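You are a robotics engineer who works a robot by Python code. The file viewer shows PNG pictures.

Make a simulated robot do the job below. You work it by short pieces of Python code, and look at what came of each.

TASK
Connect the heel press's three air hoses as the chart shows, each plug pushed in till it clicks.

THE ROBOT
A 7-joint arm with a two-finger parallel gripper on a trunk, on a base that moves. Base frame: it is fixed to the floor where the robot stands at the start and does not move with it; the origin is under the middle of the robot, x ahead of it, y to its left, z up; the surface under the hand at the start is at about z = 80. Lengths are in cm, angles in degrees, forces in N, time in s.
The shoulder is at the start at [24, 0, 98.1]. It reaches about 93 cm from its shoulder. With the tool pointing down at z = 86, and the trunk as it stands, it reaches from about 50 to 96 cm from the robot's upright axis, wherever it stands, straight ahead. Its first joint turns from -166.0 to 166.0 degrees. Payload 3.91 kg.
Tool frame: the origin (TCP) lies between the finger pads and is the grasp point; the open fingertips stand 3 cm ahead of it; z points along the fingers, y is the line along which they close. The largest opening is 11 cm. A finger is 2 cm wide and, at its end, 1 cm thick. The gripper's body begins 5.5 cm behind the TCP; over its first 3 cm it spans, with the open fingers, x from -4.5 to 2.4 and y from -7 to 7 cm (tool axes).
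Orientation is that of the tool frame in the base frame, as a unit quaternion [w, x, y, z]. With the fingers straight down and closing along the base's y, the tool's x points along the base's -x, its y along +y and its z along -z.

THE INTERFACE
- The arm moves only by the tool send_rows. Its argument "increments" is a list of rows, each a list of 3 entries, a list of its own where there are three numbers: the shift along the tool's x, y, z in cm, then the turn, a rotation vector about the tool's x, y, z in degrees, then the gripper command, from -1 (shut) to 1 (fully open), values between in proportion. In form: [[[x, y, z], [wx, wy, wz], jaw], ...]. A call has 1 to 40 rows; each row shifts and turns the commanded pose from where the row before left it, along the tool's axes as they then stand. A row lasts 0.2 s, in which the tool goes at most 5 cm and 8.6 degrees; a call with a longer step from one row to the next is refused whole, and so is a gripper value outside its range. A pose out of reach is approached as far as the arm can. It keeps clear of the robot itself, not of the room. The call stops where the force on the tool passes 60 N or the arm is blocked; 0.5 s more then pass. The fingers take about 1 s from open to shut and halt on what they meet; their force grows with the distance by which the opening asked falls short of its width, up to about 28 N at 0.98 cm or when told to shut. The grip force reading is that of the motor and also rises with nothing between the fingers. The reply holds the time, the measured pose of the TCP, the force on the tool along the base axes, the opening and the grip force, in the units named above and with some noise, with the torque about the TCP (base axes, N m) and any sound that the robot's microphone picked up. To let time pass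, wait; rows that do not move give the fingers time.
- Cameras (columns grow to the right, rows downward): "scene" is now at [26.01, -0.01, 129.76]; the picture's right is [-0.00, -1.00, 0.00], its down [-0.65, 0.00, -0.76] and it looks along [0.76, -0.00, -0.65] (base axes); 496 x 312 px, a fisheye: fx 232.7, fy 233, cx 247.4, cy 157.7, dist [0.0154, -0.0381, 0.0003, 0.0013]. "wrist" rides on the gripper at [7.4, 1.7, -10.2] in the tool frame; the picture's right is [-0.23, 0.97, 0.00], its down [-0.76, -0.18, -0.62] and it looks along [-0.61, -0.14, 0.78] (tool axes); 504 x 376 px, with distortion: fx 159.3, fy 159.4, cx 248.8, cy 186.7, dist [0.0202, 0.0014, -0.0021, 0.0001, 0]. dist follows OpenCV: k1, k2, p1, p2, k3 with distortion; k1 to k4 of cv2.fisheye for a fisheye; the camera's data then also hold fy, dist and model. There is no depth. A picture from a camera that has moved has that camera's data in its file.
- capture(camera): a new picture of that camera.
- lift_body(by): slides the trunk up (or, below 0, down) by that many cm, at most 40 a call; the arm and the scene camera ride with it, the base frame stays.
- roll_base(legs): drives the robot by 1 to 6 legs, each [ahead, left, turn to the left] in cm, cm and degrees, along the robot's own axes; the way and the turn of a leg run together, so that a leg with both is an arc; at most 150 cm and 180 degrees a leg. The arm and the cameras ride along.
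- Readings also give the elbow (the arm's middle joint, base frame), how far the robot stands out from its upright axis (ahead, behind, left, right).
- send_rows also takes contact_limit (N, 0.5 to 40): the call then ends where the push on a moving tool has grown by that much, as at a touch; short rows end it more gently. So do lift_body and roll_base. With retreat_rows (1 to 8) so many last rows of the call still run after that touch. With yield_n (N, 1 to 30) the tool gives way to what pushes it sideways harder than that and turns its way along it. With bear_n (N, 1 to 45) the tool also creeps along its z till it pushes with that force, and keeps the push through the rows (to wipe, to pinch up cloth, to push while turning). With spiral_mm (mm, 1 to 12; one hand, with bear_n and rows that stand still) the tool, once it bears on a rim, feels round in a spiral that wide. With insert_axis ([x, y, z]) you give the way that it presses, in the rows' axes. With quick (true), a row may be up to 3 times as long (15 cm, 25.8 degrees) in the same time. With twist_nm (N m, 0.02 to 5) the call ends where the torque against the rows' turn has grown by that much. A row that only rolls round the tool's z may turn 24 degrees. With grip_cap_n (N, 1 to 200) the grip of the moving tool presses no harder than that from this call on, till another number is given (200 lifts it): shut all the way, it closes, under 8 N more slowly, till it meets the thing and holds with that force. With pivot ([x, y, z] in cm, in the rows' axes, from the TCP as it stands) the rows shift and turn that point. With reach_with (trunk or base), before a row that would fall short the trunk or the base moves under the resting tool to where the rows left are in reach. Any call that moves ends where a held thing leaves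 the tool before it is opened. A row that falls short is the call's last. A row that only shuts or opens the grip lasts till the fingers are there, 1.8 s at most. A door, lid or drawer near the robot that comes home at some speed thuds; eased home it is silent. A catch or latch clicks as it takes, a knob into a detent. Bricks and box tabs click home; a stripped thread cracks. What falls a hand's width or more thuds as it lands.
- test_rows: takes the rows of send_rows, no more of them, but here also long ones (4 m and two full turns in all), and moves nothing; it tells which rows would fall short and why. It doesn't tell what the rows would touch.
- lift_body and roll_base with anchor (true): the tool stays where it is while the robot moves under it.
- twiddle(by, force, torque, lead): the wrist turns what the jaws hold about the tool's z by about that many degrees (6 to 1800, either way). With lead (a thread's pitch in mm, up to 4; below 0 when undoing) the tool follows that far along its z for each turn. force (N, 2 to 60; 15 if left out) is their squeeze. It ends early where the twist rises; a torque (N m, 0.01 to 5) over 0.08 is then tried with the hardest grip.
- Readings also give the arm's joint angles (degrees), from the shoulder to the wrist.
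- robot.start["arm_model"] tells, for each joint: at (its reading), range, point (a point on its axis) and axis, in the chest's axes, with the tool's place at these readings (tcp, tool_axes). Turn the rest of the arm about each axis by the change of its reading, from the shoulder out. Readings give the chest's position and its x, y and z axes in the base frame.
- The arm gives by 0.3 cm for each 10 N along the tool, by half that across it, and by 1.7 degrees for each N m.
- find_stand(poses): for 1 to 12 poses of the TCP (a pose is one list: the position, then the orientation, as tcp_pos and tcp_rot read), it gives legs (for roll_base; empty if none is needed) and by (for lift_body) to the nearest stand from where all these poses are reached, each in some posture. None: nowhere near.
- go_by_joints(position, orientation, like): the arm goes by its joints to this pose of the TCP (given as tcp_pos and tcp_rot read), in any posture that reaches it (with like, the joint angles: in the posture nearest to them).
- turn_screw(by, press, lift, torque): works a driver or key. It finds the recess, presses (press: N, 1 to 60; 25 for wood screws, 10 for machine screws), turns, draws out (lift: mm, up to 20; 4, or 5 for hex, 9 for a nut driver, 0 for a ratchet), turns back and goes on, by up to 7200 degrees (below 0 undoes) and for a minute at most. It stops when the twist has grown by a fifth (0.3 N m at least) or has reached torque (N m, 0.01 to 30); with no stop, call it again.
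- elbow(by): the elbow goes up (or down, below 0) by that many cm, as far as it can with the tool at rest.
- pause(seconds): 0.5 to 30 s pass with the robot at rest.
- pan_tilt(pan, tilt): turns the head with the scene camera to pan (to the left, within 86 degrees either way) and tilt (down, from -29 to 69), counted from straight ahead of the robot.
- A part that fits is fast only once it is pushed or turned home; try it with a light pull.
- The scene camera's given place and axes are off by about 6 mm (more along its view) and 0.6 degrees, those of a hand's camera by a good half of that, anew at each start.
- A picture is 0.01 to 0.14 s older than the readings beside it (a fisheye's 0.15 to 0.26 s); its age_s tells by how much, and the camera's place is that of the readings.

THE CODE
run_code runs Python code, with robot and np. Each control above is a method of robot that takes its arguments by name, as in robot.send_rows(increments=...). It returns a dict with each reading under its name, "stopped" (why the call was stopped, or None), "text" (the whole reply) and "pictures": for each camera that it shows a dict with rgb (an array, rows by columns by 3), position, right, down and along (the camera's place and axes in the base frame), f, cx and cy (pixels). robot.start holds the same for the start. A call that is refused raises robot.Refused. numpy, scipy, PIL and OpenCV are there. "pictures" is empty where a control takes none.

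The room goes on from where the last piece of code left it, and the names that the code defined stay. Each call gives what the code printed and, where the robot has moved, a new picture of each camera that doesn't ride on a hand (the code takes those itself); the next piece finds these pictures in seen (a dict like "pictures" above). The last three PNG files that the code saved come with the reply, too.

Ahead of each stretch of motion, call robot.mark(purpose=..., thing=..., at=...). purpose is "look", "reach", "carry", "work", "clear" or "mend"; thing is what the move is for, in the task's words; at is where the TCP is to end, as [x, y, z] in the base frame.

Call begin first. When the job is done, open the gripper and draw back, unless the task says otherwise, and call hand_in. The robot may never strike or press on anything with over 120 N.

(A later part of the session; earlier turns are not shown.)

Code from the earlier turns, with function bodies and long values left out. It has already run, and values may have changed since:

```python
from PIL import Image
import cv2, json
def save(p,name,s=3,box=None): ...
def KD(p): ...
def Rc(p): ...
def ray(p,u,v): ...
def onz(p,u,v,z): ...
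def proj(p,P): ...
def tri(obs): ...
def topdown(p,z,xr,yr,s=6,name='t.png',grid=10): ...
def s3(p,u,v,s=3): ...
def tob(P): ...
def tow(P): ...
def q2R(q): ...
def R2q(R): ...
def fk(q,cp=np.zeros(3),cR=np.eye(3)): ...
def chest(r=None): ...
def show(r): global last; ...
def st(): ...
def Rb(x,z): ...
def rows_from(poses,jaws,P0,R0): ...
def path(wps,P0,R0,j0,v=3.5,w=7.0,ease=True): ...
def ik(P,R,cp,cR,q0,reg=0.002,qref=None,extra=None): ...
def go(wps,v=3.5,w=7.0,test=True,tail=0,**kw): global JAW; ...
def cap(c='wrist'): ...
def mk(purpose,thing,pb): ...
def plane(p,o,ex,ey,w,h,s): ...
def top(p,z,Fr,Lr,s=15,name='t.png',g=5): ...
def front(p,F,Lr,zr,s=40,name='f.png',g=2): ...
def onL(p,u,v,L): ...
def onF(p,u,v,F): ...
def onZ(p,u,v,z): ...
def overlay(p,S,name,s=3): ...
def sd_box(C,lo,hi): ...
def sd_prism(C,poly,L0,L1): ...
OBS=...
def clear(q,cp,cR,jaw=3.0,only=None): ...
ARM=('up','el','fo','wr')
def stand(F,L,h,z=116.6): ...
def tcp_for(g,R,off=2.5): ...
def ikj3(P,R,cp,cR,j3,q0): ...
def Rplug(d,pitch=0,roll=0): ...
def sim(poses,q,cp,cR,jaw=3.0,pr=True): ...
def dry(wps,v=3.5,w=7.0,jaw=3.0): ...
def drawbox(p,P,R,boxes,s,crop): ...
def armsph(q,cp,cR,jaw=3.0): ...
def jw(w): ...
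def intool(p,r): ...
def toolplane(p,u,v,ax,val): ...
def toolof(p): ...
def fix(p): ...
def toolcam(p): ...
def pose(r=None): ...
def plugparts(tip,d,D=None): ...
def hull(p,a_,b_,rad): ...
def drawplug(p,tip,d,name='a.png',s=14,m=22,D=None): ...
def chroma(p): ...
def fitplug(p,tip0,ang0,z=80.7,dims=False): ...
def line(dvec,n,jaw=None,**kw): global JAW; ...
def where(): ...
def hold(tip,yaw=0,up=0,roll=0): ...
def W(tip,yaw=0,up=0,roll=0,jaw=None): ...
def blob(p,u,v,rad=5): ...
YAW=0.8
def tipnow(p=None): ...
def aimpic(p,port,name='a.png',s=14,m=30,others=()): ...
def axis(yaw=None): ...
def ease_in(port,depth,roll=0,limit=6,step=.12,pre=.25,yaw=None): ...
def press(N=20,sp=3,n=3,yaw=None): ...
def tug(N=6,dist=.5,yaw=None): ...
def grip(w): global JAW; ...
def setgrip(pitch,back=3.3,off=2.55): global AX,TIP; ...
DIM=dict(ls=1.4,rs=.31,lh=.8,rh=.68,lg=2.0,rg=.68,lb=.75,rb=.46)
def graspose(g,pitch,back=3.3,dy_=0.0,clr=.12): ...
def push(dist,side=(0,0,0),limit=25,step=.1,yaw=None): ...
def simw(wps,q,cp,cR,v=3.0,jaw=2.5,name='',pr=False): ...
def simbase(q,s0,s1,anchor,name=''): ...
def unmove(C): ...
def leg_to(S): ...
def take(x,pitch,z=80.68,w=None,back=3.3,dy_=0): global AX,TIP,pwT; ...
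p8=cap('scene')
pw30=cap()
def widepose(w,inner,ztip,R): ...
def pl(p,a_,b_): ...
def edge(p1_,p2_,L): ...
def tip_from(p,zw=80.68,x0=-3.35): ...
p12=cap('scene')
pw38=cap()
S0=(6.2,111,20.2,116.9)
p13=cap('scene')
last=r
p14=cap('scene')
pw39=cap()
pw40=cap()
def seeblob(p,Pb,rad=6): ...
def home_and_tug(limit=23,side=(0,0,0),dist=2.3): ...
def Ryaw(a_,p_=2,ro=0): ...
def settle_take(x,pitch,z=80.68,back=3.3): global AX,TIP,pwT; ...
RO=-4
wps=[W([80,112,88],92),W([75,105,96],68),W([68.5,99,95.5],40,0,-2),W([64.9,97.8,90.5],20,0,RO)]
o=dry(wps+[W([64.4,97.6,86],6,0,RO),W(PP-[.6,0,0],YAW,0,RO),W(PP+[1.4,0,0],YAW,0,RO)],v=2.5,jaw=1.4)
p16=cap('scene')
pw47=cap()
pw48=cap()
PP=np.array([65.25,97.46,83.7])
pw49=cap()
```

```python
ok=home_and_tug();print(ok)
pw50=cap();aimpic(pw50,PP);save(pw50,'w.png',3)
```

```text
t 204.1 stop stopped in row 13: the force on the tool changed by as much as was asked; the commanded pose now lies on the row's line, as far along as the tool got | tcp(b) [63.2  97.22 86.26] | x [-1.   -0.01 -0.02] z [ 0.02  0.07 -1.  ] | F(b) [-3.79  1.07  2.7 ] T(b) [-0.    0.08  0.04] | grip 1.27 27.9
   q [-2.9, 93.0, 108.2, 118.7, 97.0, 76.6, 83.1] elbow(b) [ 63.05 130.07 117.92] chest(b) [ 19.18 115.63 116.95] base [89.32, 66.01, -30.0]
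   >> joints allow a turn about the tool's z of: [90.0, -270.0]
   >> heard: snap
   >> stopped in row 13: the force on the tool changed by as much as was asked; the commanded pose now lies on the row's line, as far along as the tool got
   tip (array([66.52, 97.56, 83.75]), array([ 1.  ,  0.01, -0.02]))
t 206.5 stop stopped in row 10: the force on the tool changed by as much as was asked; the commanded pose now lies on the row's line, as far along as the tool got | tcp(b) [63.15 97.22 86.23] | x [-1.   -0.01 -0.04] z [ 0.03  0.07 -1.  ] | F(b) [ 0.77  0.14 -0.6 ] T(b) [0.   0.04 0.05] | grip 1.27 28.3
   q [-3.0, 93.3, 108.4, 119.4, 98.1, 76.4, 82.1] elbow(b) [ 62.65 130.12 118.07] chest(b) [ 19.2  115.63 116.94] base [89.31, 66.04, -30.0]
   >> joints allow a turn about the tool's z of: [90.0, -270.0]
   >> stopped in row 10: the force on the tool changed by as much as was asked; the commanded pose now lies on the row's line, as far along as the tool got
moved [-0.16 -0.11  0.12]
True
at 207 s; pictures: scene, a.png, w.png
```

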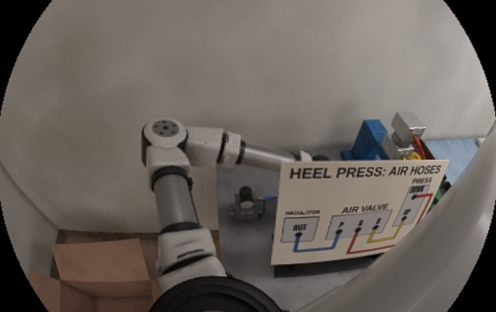

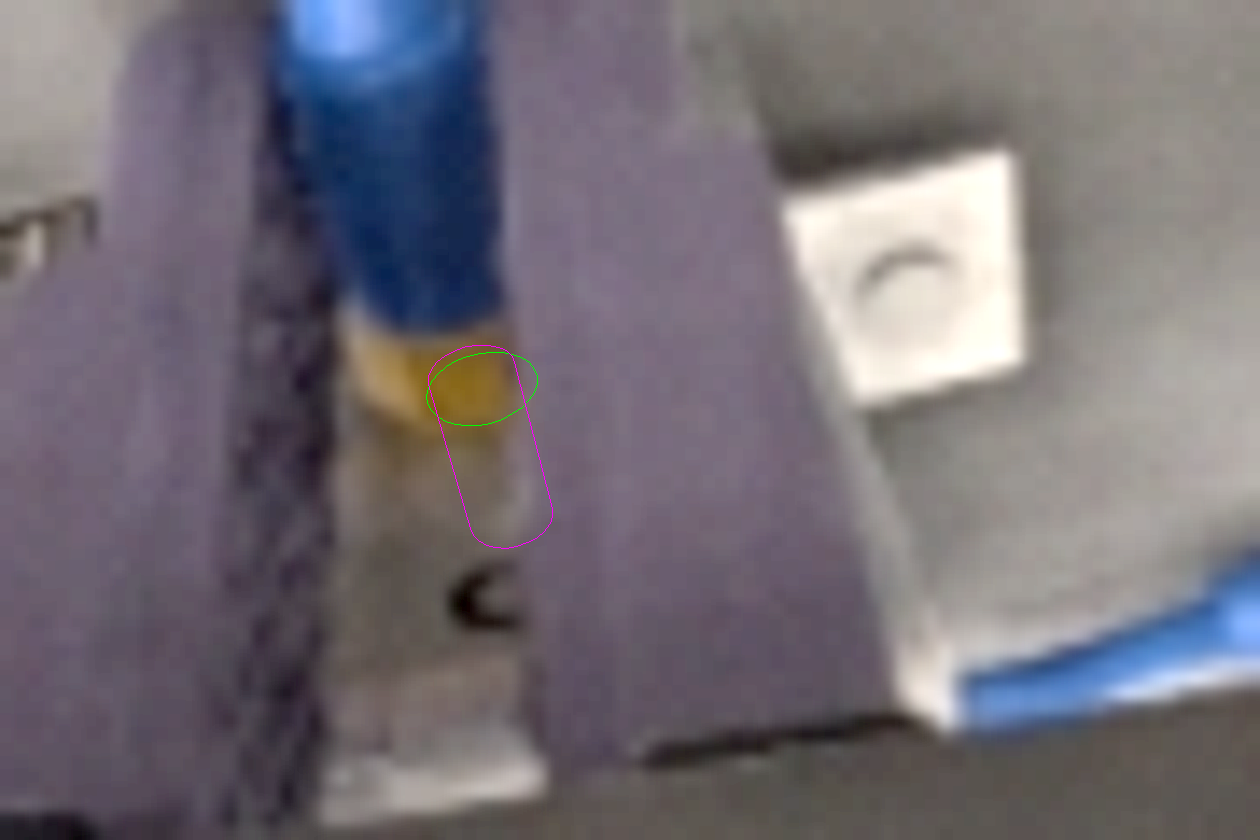

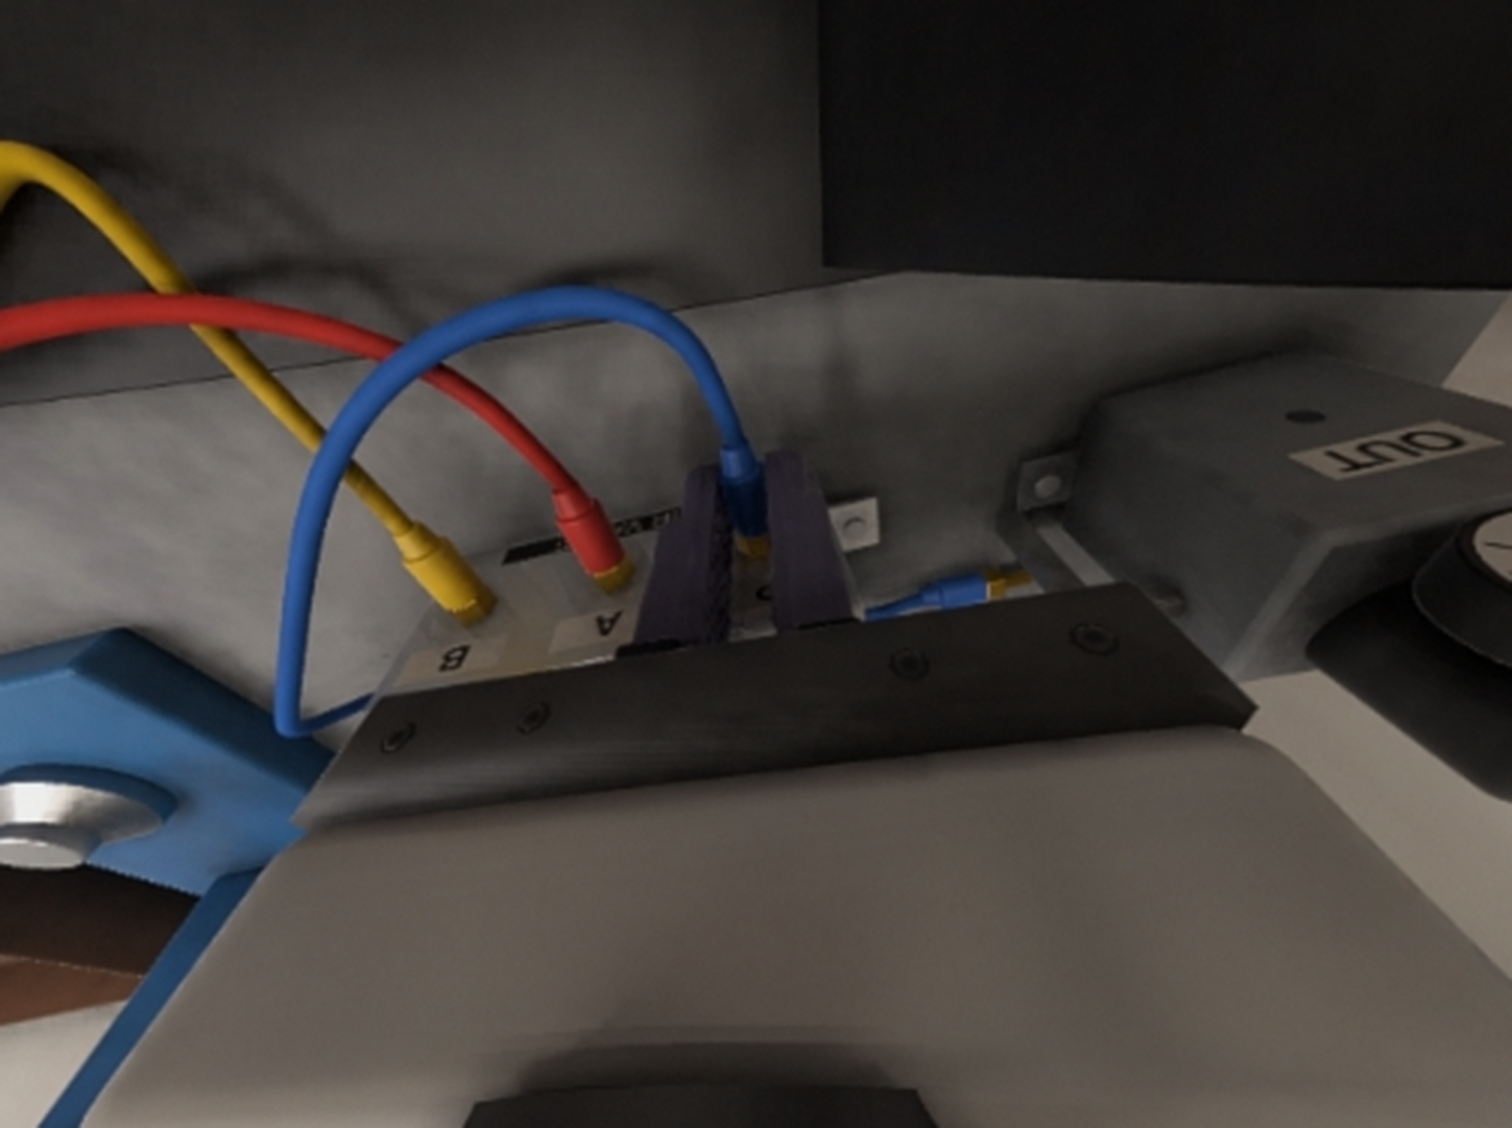

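```python
q40,q47,q50=fix(pw40),fix(pw47),fix(pw50)
oO=[(q40,*blob(pw40,*s3(0,1200,507)[1:],5)),(q47,*blob(pw47,*s3(0,1068,497)[1:],5)),(q50,*blob(pw50,*s3(0,1304,417)[1:],8))];X,e=tri(oO);print('OUT',tob(X),e,[onF(*o_,65.1) for o_ in oO])
X,e=tri([s3(q40,1337,615),s3(q47,1171,594)]);print('gauge centre',tob(X),e)
front(q40,65.1,(107,119),(78,96),50,'f.png',1)
print('b1',fitplug(pw50,(72,107.7),100)[:2])
def sideview(p,pwx,y,crop=None):
    P,R=toolof(pwx);im=plane(p,tob(P+R@[-8,y,-22]),tob(R[:,0]),tob(R[:,2]),20,27,30)
    for xx in range(-8,12,2):
        cv2.putText(im,str(xx),((xx+8)*30-5,12),0,.4,(0,255,0),1)
        for zz in range(-22,5,2): cv2.circle(im,((xx+8)*30,(zz+22)*30),1,(0,255,0),-1)
    for zz in range(-20,5,2): cv2.putText(im,str(zz),(2,(zz+22)*30+4),0,.4,(0,255,0),1)
    return im
Image.fromarray(np.hstack([sideview(p8,pw30,0),sideview(p14,pw39,0),sideview(p13,pw38,0)*0+sideview(p12,pw38,0)])).save('a.png')
```

```text
OUT [ 64.9  113.56  83.55] [array([0.7, 0.7]), array([ 0.1, -0.4]), array([-1.6, -0. ])] [array([ 65.1 , 113.98,  83.06]), array([ 65.1 , 113.81,  83.32]), array([ 65.1 , 113.96,  83.35])]
gauge centre [ 65.18 113.74  90.18] [array([-0.5,  0.8]), array([ 0.3, -0.8])]
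b1 (array([ 72.64, 108.71,  90.37]), np.float64(10.339572767640583))
at 207 s; pictures: f.png, a.png
```

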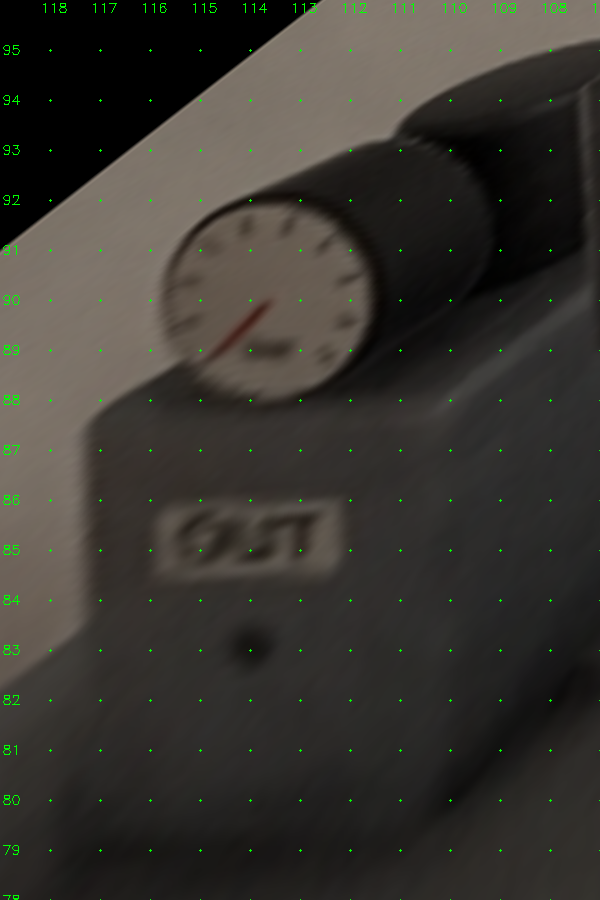

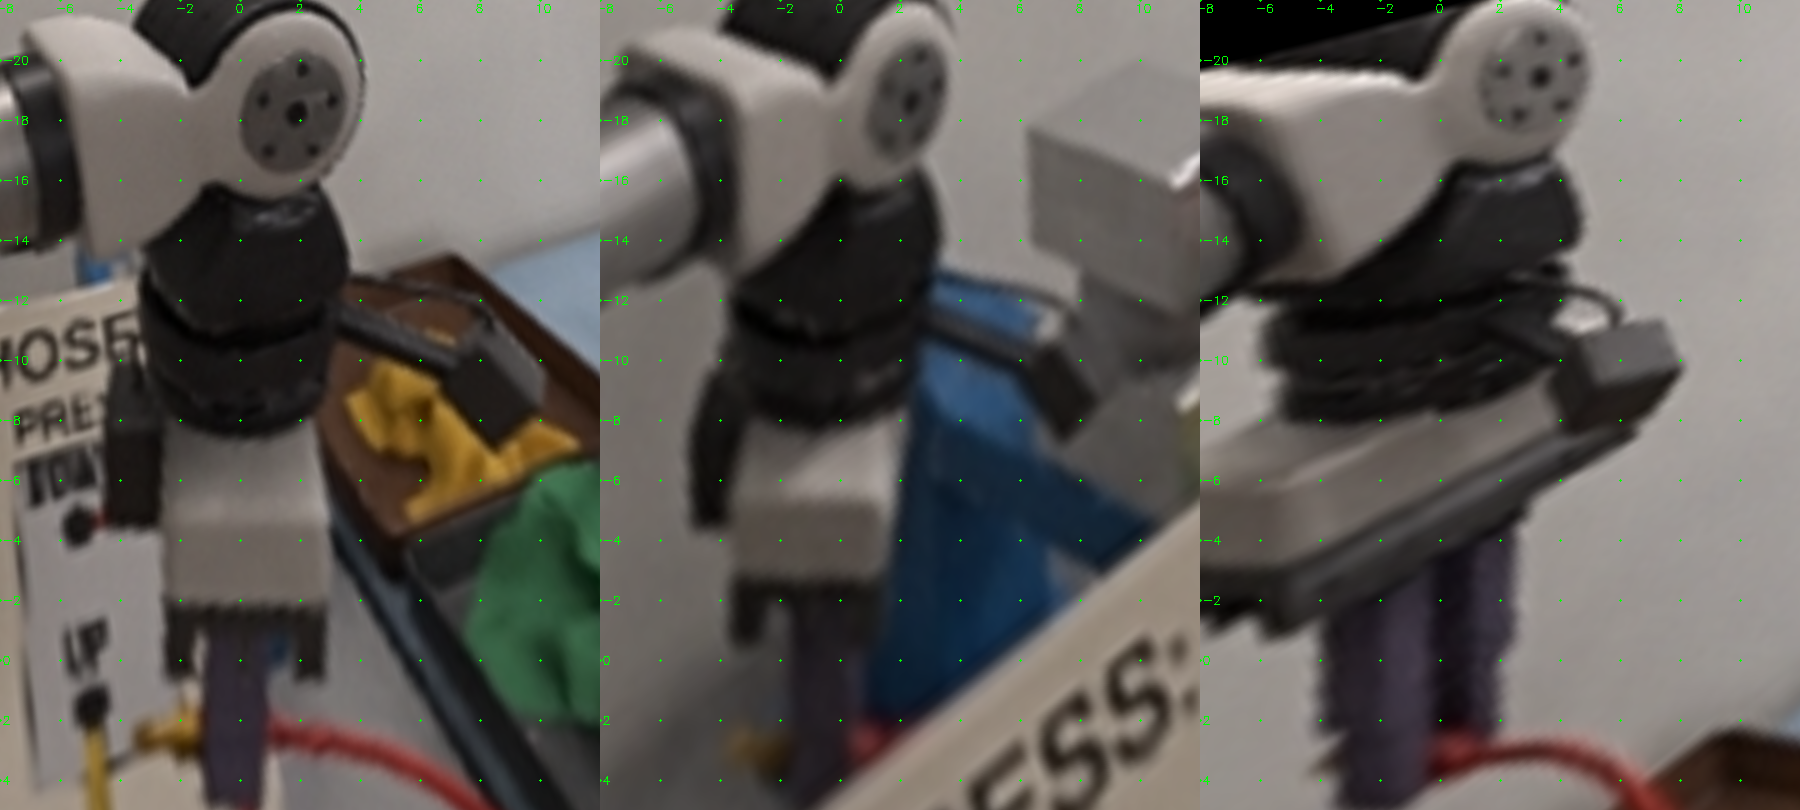

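```python
_bp=[]
for y in np.linspace(-5.4,5.4,9):
    for x_ in(-2.4,0,2.4):
        for z in(-5.5,-7.5,-9.7): _bp.append((x_,y,z))
for y in np.linspace(-2.4,2.4,5):
    for x_ in(-3.4,-4.5):
        for z in(-5.7,-7.5,-9.5): _bp.append((x_,y,z))
def sd_cyl(C,ax,c,r_,lo,hi):
    o_=[i for i in range(3) if i!=ax];d=np.linalg.norm(C[:,o_]-c,axis=1)-r_;h=np.abs(C[:,ax]-(lo+hi)/2)-(hi-lo)/2
    return np.hypot(np.maximum(d,0),np.maximum(h,0))+np.minimum(np.maximum(d,h),0)
OBS['knob']=lambda C:sd_cyl(C,2,[68.4,113.5],2.1,87,93.1);OBS['gauge']=lambda C:sd_cyl(C,0,[113.6,90.2],2.15,64.9,67)
OBS['reg']=lambda C:sd_box(C,[64.9,110,70],[71.3,117.2,88]);OBS['pipe']=lambda C:sd_box(C,[68.3,107.3,70],[70.8,110,86.8])
PO=np.array([64.95,113.55,83.7]);setgrip(11)
P,R=pose();Pb=tob(P);g1=np.array([72.62,105.4,80.68]);Rg=Ryaw(90.4,11,-4)
wps=[(Pb+[0,-.3,5.2],Rplug([1,0,0],1,-4),None),([67,99,97.5],Ryaw(35,3,-3),None),([72.5,103,94],Ryaw(80,9,-4),None),(tob(tcp_for(g1,Rg,8.5)),Rg,jw(2.4))]
o=dry(wps,v=2.8,jaw=2.6)
q=simw([(tob(tcp_for(g1,Rg,2.55)),Rg,None)],o[-1][0],*chest(),jaw=2.4,name='grasp')
for ro in(15,25):
    simw([W([72.6,108.7,88],90),W([71,111,100],70,0,5),W([66,116,99],30,0,ro*.7),W([63,115,90],8,0,ro),W([63.8,113.7,84.5],1,0,ro),W(PO-[.6,0,0],YAW,0,ro),W(PO+[1.5,0,0],YAW,0,ro)],q,*chest(),jaw=1.4,name='OUT',pr=True)
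```

```text
0 [62.97 97.14 87.41] [ -3.  94. 107. 120.  96.  77.  82.] (4.2, 'wr', 'supL') (0.6, 'cam', 'supL') err 0.0
3 [63.28 97.08 93.37] [ -5.  99. 100. 121.  88.  81.  78.] (3.6, 'wr', 'chart') (1.7, 'cam', 'supL') err 0.0
6 [65.88 98.38 97.05] [ -7. 101.  96. 118.  83.  83.  64.] (5.1, 'wr', 'chart') (4.1, 'cam', 'chart') err 0.0
9 [68.48 99.94 97.26] [ -8. 103.  97. 114.  82.  84.  49.] (7.7, 'wr', 'chart') (7.8, 'cam', 'supL') err 0.0
12 [ 71.11 101.83  95.79] [ -8. 102. 100. 109.  82.  85.  35.] (10.8, 'fo', 'chart') (10.1, 'bo', 'supL') err 0.0
15 [ 72.86 103.37  92.34] [ -7. 101. 105. 105.  83.  84.  21.] (12.4, 'fo', 'chart') (7.6, 'bo', 'knob') err 0.0
17 [ 73.21 103.78  89.  ] [ -6.  98. 108. 103.  85.  82.  16.] (13.2, 'fo', 'chart') (5.5, 'bo', 'knob') err 0.0
min (3.6, 'wr', 'chart') (0.6, 'cam', 'supL')
18 rows; every row is in reach
  grasp q [ -6.  94. 113. 102.  90.  78.  15.] arm (10.5, 'wr', 'sol') hand (0.4, 'cam', 'sol') err 0.0 lim j2 28 elbow [ 62. 132. 118.]
0 [ 72.79 104.91  84.21] [ -6.  95. 113. 103.  90.  78.  15.] (11.4, 'wr', 'sol') (1.2, 'cam', 'sol') err 0.0
3 [ 72.45 104.98  92.29] [-10. 102. 106. 110.  87.  81.  15.] (11.6, 'fo', 'chart') (6.5, 'bo', 'knob') err 0.0
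6 [ 70.22 106.88 101.78] [-18. 111.  95. 119.  82.  84.  26.] (7.2, 'wr', 'chart') (8.8, 'fl', 'chart') err 0.0
9 [ 67.12 110.2  102.36] [-30. 111.  90. 131.  87.  80.  42.] (2.6, 'wr', 'chart') (3.6, 'cam', 'supL') err 0.0
12 [ 63.36 114.08 101.71] [-44. 107.  86. 142.  91.  74.  64.] (3.0, 'wr', 'chart') (0.6, 'cam', 'chart') err 0.0
15 [ 59.74 115.03  95.99] [-45. 120. 104. 142.  86.  46.  91.] (6.3, 'wr', 'chart') (5.8, 'cam', 'chart') err 2.9
18 [ 59.97 114.3   87.01] [-37. 116. 125. 143. 119.  34.  82.] (7.7, 'wr', 'chart') (2.2, 'bo', 'gauge') err 0.0
20 [ 62.65 114.14  86.12] [-34. 115. 127. 138. 116.  32.  85.] (8.4, 'wr', 'chart') (0.3, 'bo', 'knob') err 0.0
min (1.6, 'wr', 'chart') (-0.3, 'cam', 'chart')
  OUT q [-34. 115. 127. 138. 116.  32.  85.] arm (1.6, 'wr', 'chart') hand (-0.3, 'cam', 'chart') err 2.9 lim j4 4 elbow [ 51. 144. 130.]
0 [ 72.79 104.91  84.23] [ -6.  95. 113. 103.  90.  78.  15.] (11.4, 'wr', 'sol') (1.2, 'cam', 'sol') err 0.0
3 [ 72.43 105.    92.46] [-10. 103. 106. 110.  87.  82.  15.] (11.5, 'fo', 'chart') (6.6, 'bo', 'knob') err 0.0
6 [ 70.12 106.96 101.95] [-19. 111.  94. 120.  82.  84.  27.] (7.0, 'wr', 'chart') (8.6, 'fl', 'chart') err 0.0
9 [ 66.96 110.38 102.34] [-32. 110.  89. 133.  89.  78.  42.] (1.9, 'wr', 'chart') (3.1, 'cam', 'chart') err 0.0
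12 [ 63.19 114.3  101.65] [-47. 120.  91. 141.  85.  55.  67.] (4.7, 'wr', 'chart') (1.6, 'cam', 'chart') err 1.3
15 [ 59.7  115.41  96.  ] [-51. 120. 107. 141.  80.  35. 102.] (10.0, 'wr', 'chart') (8.1, 'cam', 'chart') err 3.5
18 [ 59.95 114.71  86.91] [-42. 115. 128. 142. 121.  21.  86.] (11.2, 'wr', 'chart') (2.4, 'bo', 'gauge') err 0.0
20 [ 62.65 114.55  85.97] [-37. 116. 131. 137. 116.  18.  89.] (11.7, 'wr', 'chart') (0.7, 'bo', 'gauge') err 0.0
min (1.6, 'wr', 'chart') (-0.3, 'cam', 'chart')
  OUT q [-37. 116. 131. 137. 116.  18.  89.] arm (1.6, 'wr', 'chart') hand (-0.3, 'cam', 'chart') err 3.5 lim j2 4 elbow [ 49. 146. 131.]
at 207 s; pictures: scene
```

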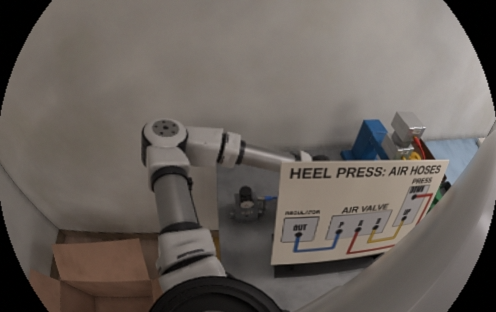

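```python
wup=[(Pb+[0,-.3,5.2],Rplug([1,0,0],1,-4),None),([67,99,97.5],Ryaw(35,3,-3),None),([72.5,103,94],Ryaw(80,9,-4),None),(tob(tcp_for(g1,Rg,8.5)),Rg,jw(2.4))]
qa=o[-1][0]
def wOUT(ro): return [W([72.6,108.7,88],90),W([72,111,100],72,0,3),W([68.5,117,99],32,0,ro*.7),W([63.5,116.5,92],10,0,ro),W([63.7,114,85],1,0,ro),W(PO-[.6,0,0],YAW,0,ro),W(PO+[1.5,0,0],YAW,0,ro)]
for S2 in[(-3,107.6,20.2),(-5,110,20.2),(-8,106,20.2)]:
    print(S2);S2=S2+(116.9,);q=simbase(qa,S0,S2,True,'back');c=stand(*S2)
    q=simw([(tob(tcp_for(g1,Rg,2.55)),Rg,None)],q,*c,jaw=2.4,name='grasp')
    for ro in(18,25): simw(wOUT(ro),q,*c,jaw=1.4,name='OUT%d'%ro)
```

```text
(-3, 107.6, 20.2)
  back q [ -4.  96. 109.  85.  84.  84.  31.] arm (8.2, 'fo', 'chart') hand (5.3, 'bo', 'knob') err 0.0 tcp [ 73. 104.  89.]
  grasp q [ -4.  92. 112.  83.  88.  79.  31.] arm (8.9, 'fo', 'chart') hand (0.4, 'cam', 'sol') err 0.0 lim j2 30 elbow [ 53. 127. 117.]
  OUT18 q [-47.  88. 108. 121. 101.  55. 121.] arm (3.3, 'wr', 'chart') hand (0.4, 'bo', 'knob') err 0.0 lim j2 15 elbow [ 36. 147. 114.]
  OUT25 q [-51.  84. 107. 120.  96.  52. 128.] arm (3.1, 'wr', 'chart') hand (0.7, 'bo', 'gauge') err 0.0 lim j2 15 elbow [ 34. 148. 112.]
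(-5, 110, 20.2)
  back q [  1.  95. 108.  77.  84.  85.  33.] arm (7.7, 'fo', 'chart') hand (5.3, 'bo', 'knob') err 0.0 tcp [ 73. 104.  89.]
  grasp q [  1.  90. 112.  76.  87.  80.  34.] arm (8.3, 'fo', 'chart') hand (0.4, 'cam', 'sol') err 0.0 lim j2 31 elbow [ 52. 127. 116.]
  OUT18 q [-41.  88. 107. 118. 101.  55. 119.] arm (3.3, 'wr', 'chart') hand (0.4, 'bo', 'knob') err 0.0 lim j2 16 elbow [ 37. 148. 115.]
  OUT25 q [-45.  85. 107. 117.  96.  51. 126.] arm (3.1, 'wr', 'chart') hand (0.7, 'bo', 'gauge') err 0.0 lim j2 16 elbow [ 35. 149. 112.]
(-8, 106, 20.2)
  back q [ -1.  94. 109.  72.  84.  85.  40.] arm (5.3, 'fo', 'chart') hand (5.3, 'bo', 'knob') err 0.0 tcp [ 73. 104.  89.]
  grasp q [ -1.  90. 112.  70.  87.  80.  41.] arm (6.0, 'fo', 'chart') hand (0.4, 'cam', 'sol') err 0.0 lim j2 32 elbow [ 49. 124. 115.]
  OUT18 q [-43.  87. 105. 112.  96.  56. 129.] arm (3.2, 'wr', 'chart') hand (0.4, 'bo', 'knob') err 0.0 lim j2 16 elbow [ 33. 145. 114.]
  OUT25 q [-47.  83. 104. 110.  91.  54. 136.] arm (3.2, 'wr', 'chart') hand (0.7, 'bo', 'gauge') err 0.0 lim j2 16 elbow [ 31. 146. 112.]
at 207 s; pictures: none, as the robot has not moved
```

```python
mk('clear','blue air hose plug in valve port P',wup[0][0])
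grip(2.8)
mk('reach','other plug of the blue air hose',tob(tcp_for(g1,Rg,2.55)))
r=go(wup,v=2.8)
r=robot.roll_base(legs=[[-10,0,0]],anchor=True);show(r);print(clear(last['joint angles'],*chest(),2.4,ARM))
pw51=cap();save(pw51,'w.png',3);top(fix(pw51),80.68,(64,82),(92,116),50,'t.png',1)
```

```text
t 207.7 stop None | tcp(b) [63.15 97.22 86.23] | x [-1.   -0.   -0.04] z [ 0.04  0.07 -1.  ] | F(b) [ 0.09 -0.2  -0.9 ] T(b) [-0.05  0.    0.  ] | grip 2.79 0.1
   q [-2.9, 93.3, 108.5, 119.4, 98.1, 76.3, 82.5] elbow(b) [ 62.65 130.12 118.07] chest(b) [ 19.2  115.63 116.94] base [89.31, 66.03, -30.0]
   >> mean force: [0.28, -0.14, 0.15]
   >> joints allow a turn about the tool's z of: [90.0, -270.0]
t 211.8 stop None | tcp(b) [ 73.16 103.65  88.93] | x [-0.01 -0.98 -0.2 ] z [-0.07  0.2  -0.98] | F(b) [0.17 0.51 0.6 ] T(b) [0.01 0.   0.  ] | grip 2.47 0.1
   q [-5.2, 98.3, 108.9, 102.3, 84.9, 81.9, 15.3] elbow(b) [ 62.09 131.36 121.21] chest(b) [ 19.21 115.62 116.94] base [89.31, 66.03, -30.0]
   >> joints allow a turn about the tool's z of: [150.0, -200.0]
t 214.3 stop None | tcp(b) [ 73.16 103.81  88.97] | x [-0.   -0.98 -0.2 ] z [-0.07  0.2  -0.98] | F(b) [-0.41 -0.18 -0.4 ] T(b) [-0.01  0.03 -0.01] | grip 2.47 0.0
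   q [-3.2, 96.3, 109.2, 83.8, 84.0, 83.4, 31.3] elbow(b) [ 53.52 126.84 119.67] chest(b) [  9.78 112.46 116.98] base [80.48, 71.39, -30.4]
(8.1, 'fo', 'chart')
at 214 s; pictures: scene, w.png, t.png
```

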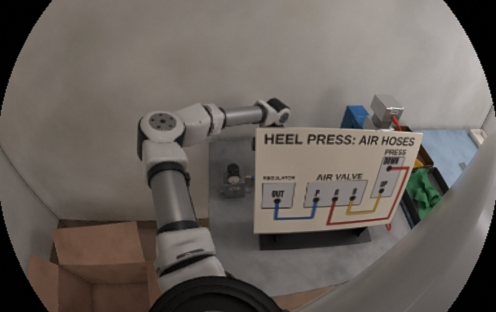

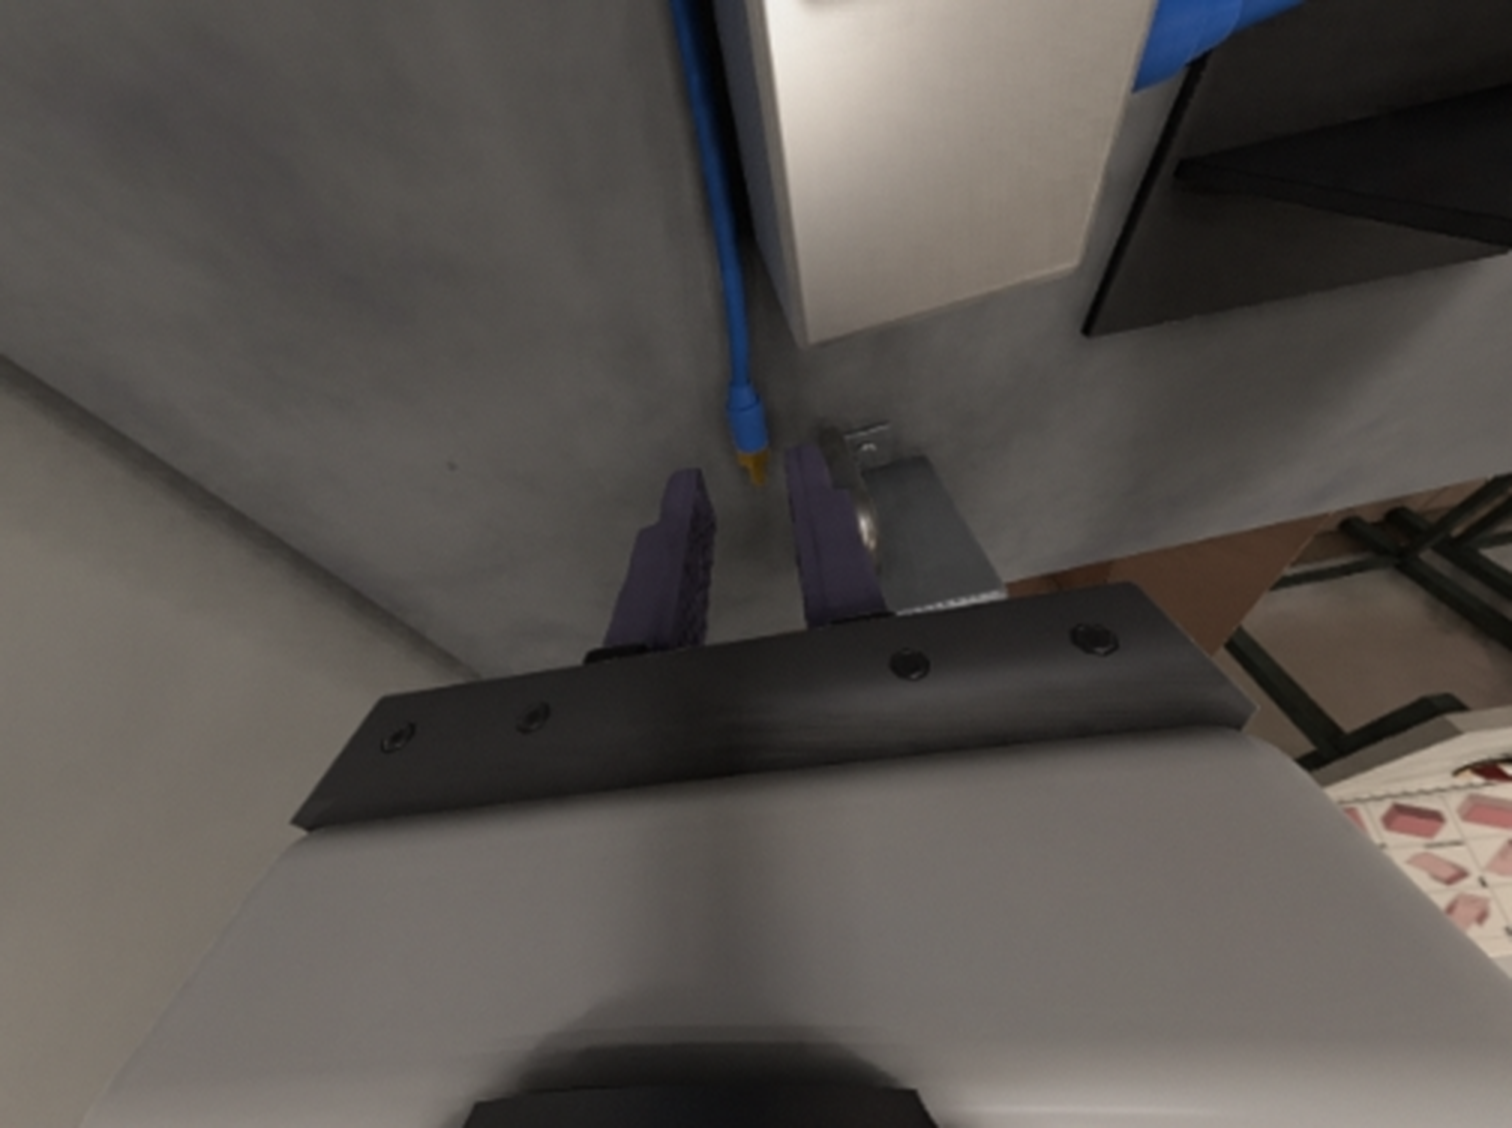

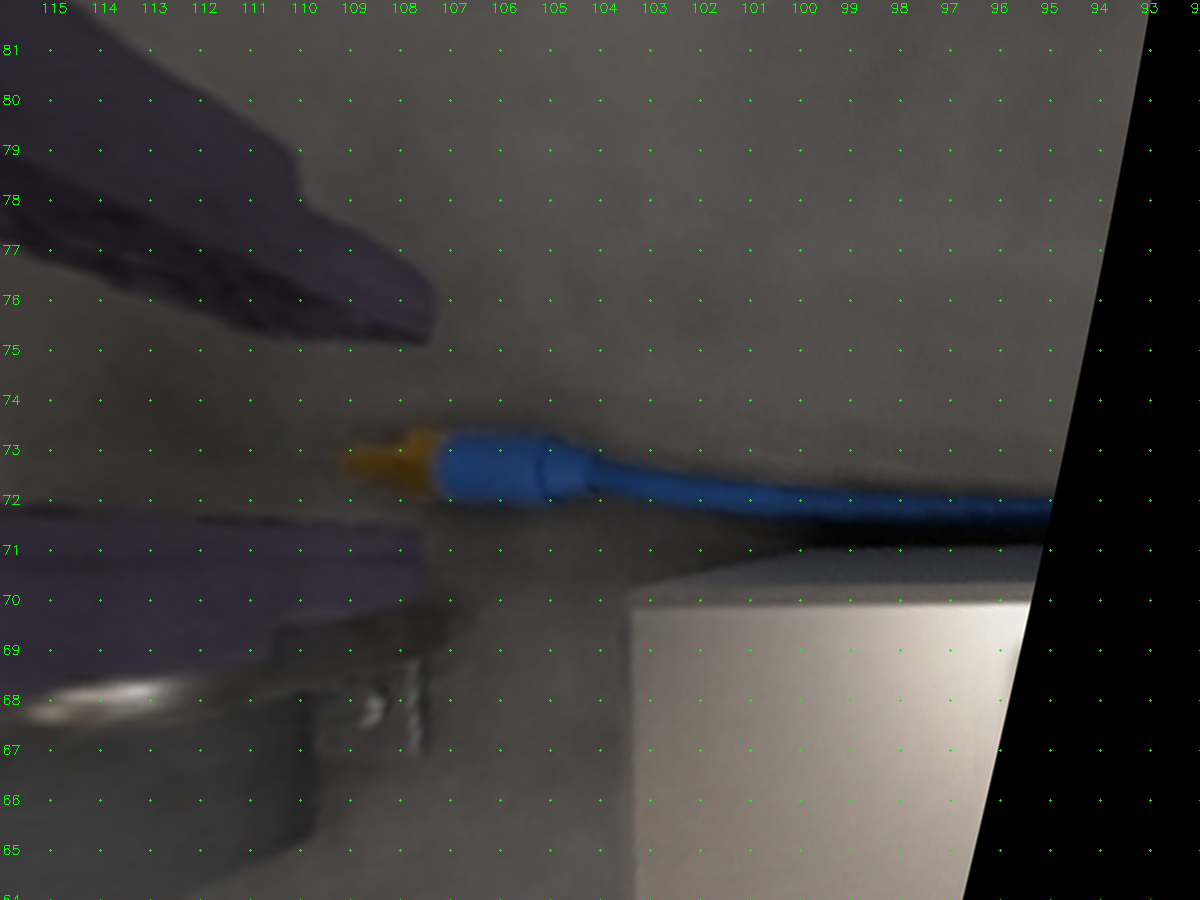

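```python
import inspect
pw52=cap('wrist')
save(pw52,'w52.png',2)
```

```text
at 214 s; pictures: w52.png
```

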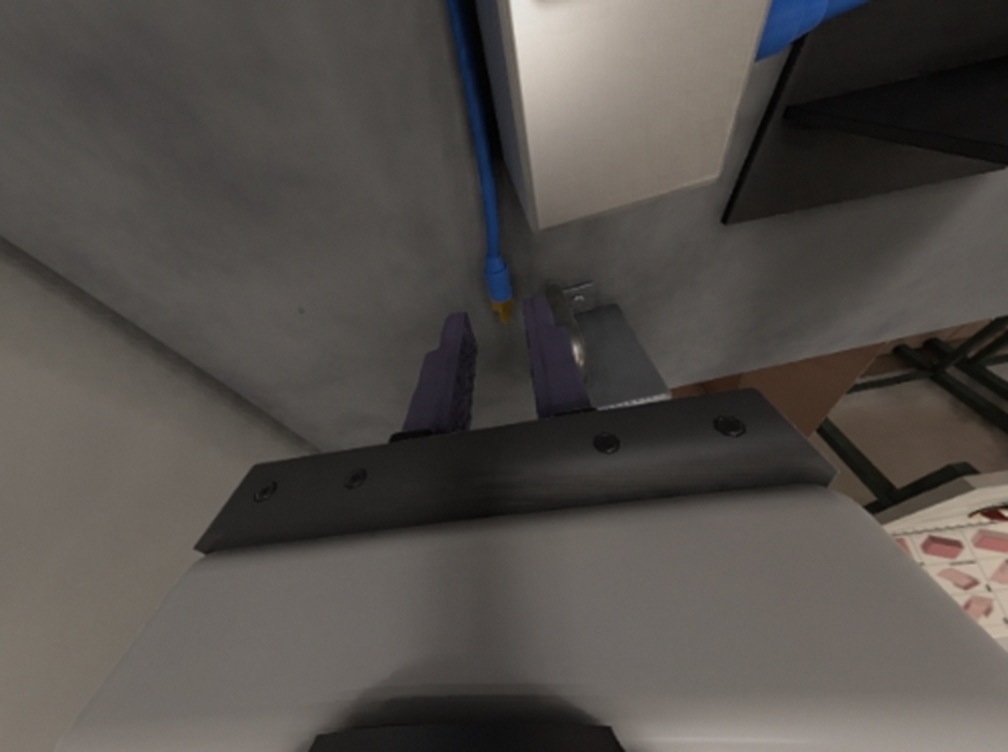

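```python
x,c,g=fitplug(pw52,(72.7,108.9),89,z=80.68);print(x,c,tob(g[0]),tob(g[1]))
drawplug(fix(pw52),*g,s=10,m=30)
print(DIM)
ps=cap('scene');save(ps,'s52.png',2)
```

```text
[ 72.85 109.04  85.97] 5.17561446848129 [ 72.85 109.04  80.68] [0.07 1.   0.  ]
{'ls': 1.4, 'rs': 0.31, 'lh': 0.8, 'rh': 0.68, 'lg': 2.0, 'rg': 0.68, 'lb': 0.75, 'rb': 0.46}
at 214 s; pictures: a.png, s52.png
```

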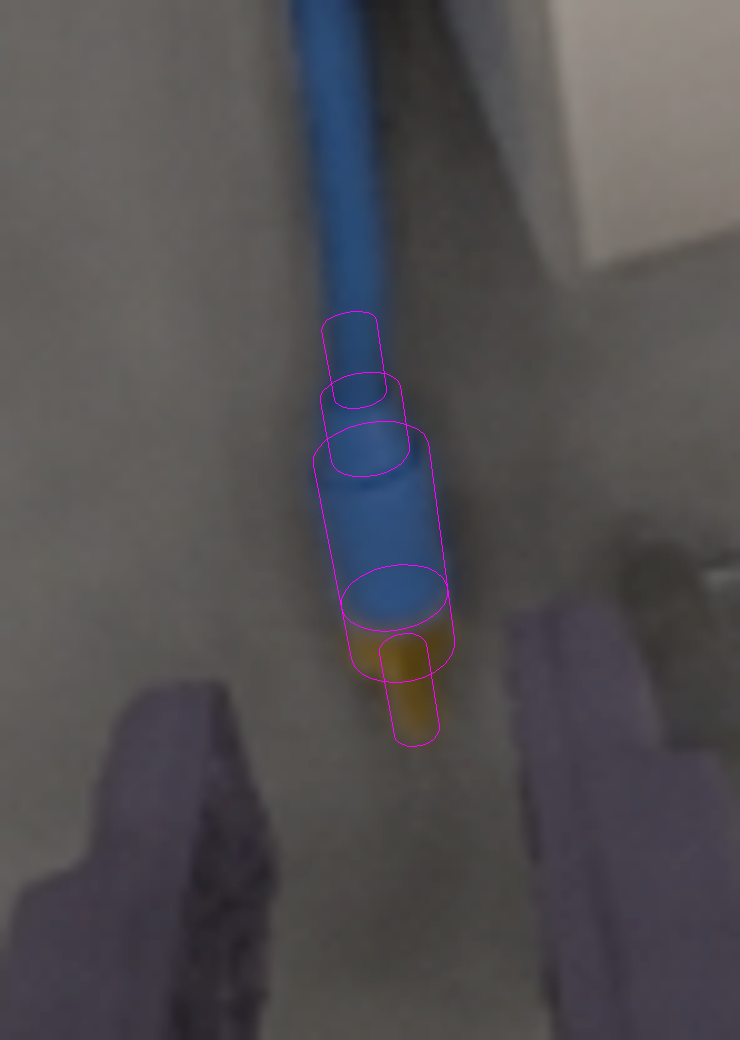

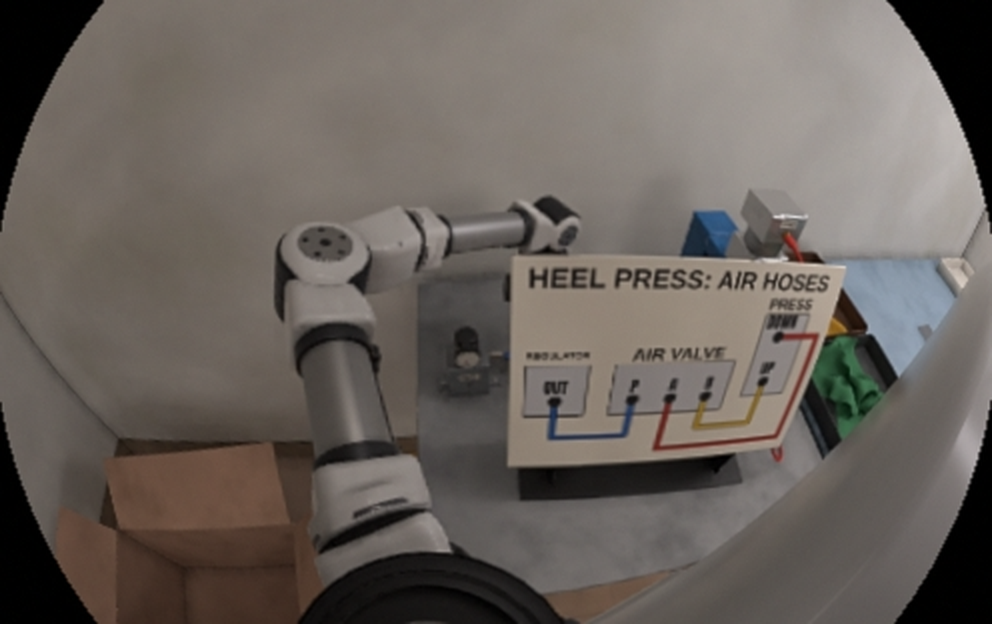

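```python
def grasp2(g,pitch,roll,back=3.3,clr=.18,w=2.4,yaw=None):
    d=tob(g[1]);R=Rplug(d,pitch,roll) if yaw is None else Ryaw(yaw,pitch,roll);gp=tob(g[0])-back*d
    for off in np.arange(1.8,3.2,.01):
        P=tcp_for(gp,R,off)
        zs=[(P+R@np.array([sx*.92,sy*(w/2+1.0),3]))[2] for sx in(-1,1) for sy in(-1,1)]
        if min(zs)>=80+clr: return tob(P),R,off
print(OBS.keys())
for pitch,roll in [(11,-4),(12,-3),(13,-2),(14,0),(11,-6)]:
    Pg,Rg,off=grasp2(g,pitch,roll,yaw=87)
    print(pitch,roll,Pg,off)
    simw([(Pg+[0,0,1.5],Rg,None),(Pg,Rg,None)],np.array(last['joint angles']),*chest(),v=1.0)
top(fix(pw52),80.7,(60,80),(95,120),30,'t.png')
```

```text
dict_keys(['chart', 'supR', 'supL', 'valve', 'sol', 'reg', 'knob', 'pblk', 'pfr', 'pcol', 'pram', 'pbase', 'wall', 'table', 'tray', 'gauge', 'pipe'])
11 -4 [ 72.78 105.2   83.45] 2.830000000000001
   q [ -4.  92. 113.  84.  88.  79.  34.] arm (8.2, 'fo', 'chart') hand (0.4, 'cam', 'sol') err 0.0 lim j2 28 elbow [ 53. 128. 117.]
12 -3 [ 72.73 105.15  83.42] 2.810000000000001
   q [ -4.  93. 113.  84.  89.  79.  33.] arm (8.2, 'fo', 'chart') hand (0.0, 'cam', 'sol') err 0.0 lim j2 28 elbow [ 53. 128. 117.]
13 -2 [ 72.68 105.12  83.39] 2.780000000000001
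   q [ -3.  93. 114.  85.  90.  79.  32.] arm (8.2, 'fo', 'chart') hand (-0.3, 'cam', 'sol') err 0.0 lim j2 28 elbow [ 53. 127. 117.]
14 0 [ 72.58 105.09  83.32] 2.7200000000000006
   q [ -3.  93. 115.  87.  92.  78.  29.] arm (8.2, 'fo', 'chart') hand (-0.6, 'cam', 'sol') err 0.0 lim j2 28 elbow [ 53. 127. 118.]
11 -6 [ 72.88 105.17  83.52] 2.910000000000001
   q [ -3.  92. 112.  82.  86.  80.  36.] arm (8.3, 'fo', 'chart') hand (0.6, 'cam', 'sol') err 0.0 lim j2 28 elbow [ 53. 127. 117.]
at 214 s; pictures: t.png
```

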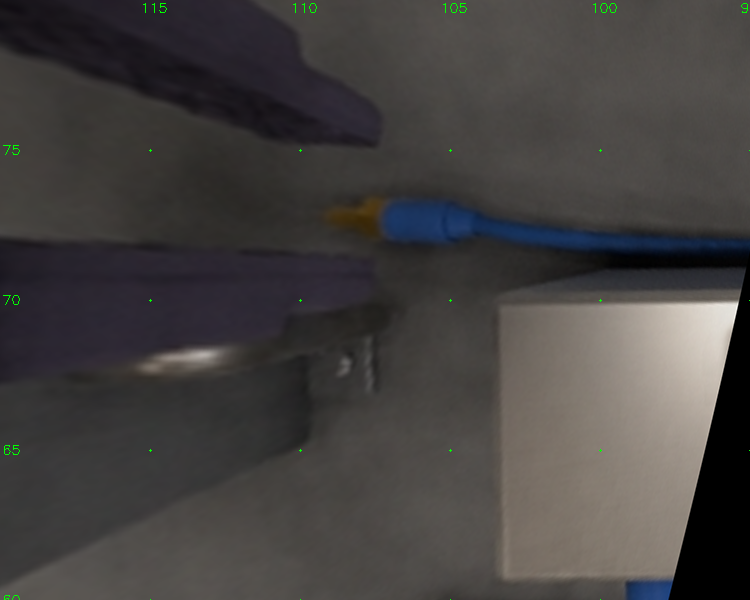

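```python
Pg,Rg,off=grasp2(g,11,-4,yaw=87.5,clr=.14)
Pg=Pg+[-.04,0,0]
print(Pg,off)
mk('reach','blue hose plug (regulator end)',Pg)
r=go([(Pg+[0,-.1,1.8],Rg,None),(Pg,Rg,None)],v=1.6,contact_limit=7)
pw53=cap();x,c,g=fitplug(pw53,x[:2],x[2],z=80.68);P,R=toolof(pw53)
print('fit',x,c,'tip in tool',R.T@(g[0]-P),R.T@g[1],'tcp',tob(P))
drawplug(fix(pw53),*g,s=10,m=30);save(pw53,'w53.png',2)
```

```text
[ 72.74 105.2   83.41] 2.790000000000001
t 217.1 stop None | tcp(b) [ 72.83 105.13  83.45] | x [-0.06 -0.98 -0.2 ] z [-0.06  0.2  -0.98] | F(b) [-0.55 -0.19 -1.  ] T(b) [-0.02 -0.02  0.  ] | grip 2.47 0.0
   q [-3.8, 92.3, 113.0, 83.6, 88.2, 79.0, 34.0] elbow(b) [ 53.4  127.71 117.05] chest(b) [  9.82 112.29 116.91] base [80.5, 71.38, -30.4]
   >> joints allow a turn about the tool's z of: [130.0, -210.0]
fit [ 72.94 108.99  86.53] 7.670213951986902 tip in tool [-3.1  -0.06  3.61] [-0.98 -0.01  0.19] tcp [ 72.91 105.24  83.61]
at 217 s; pictures: scene, a.png, w53.png
```

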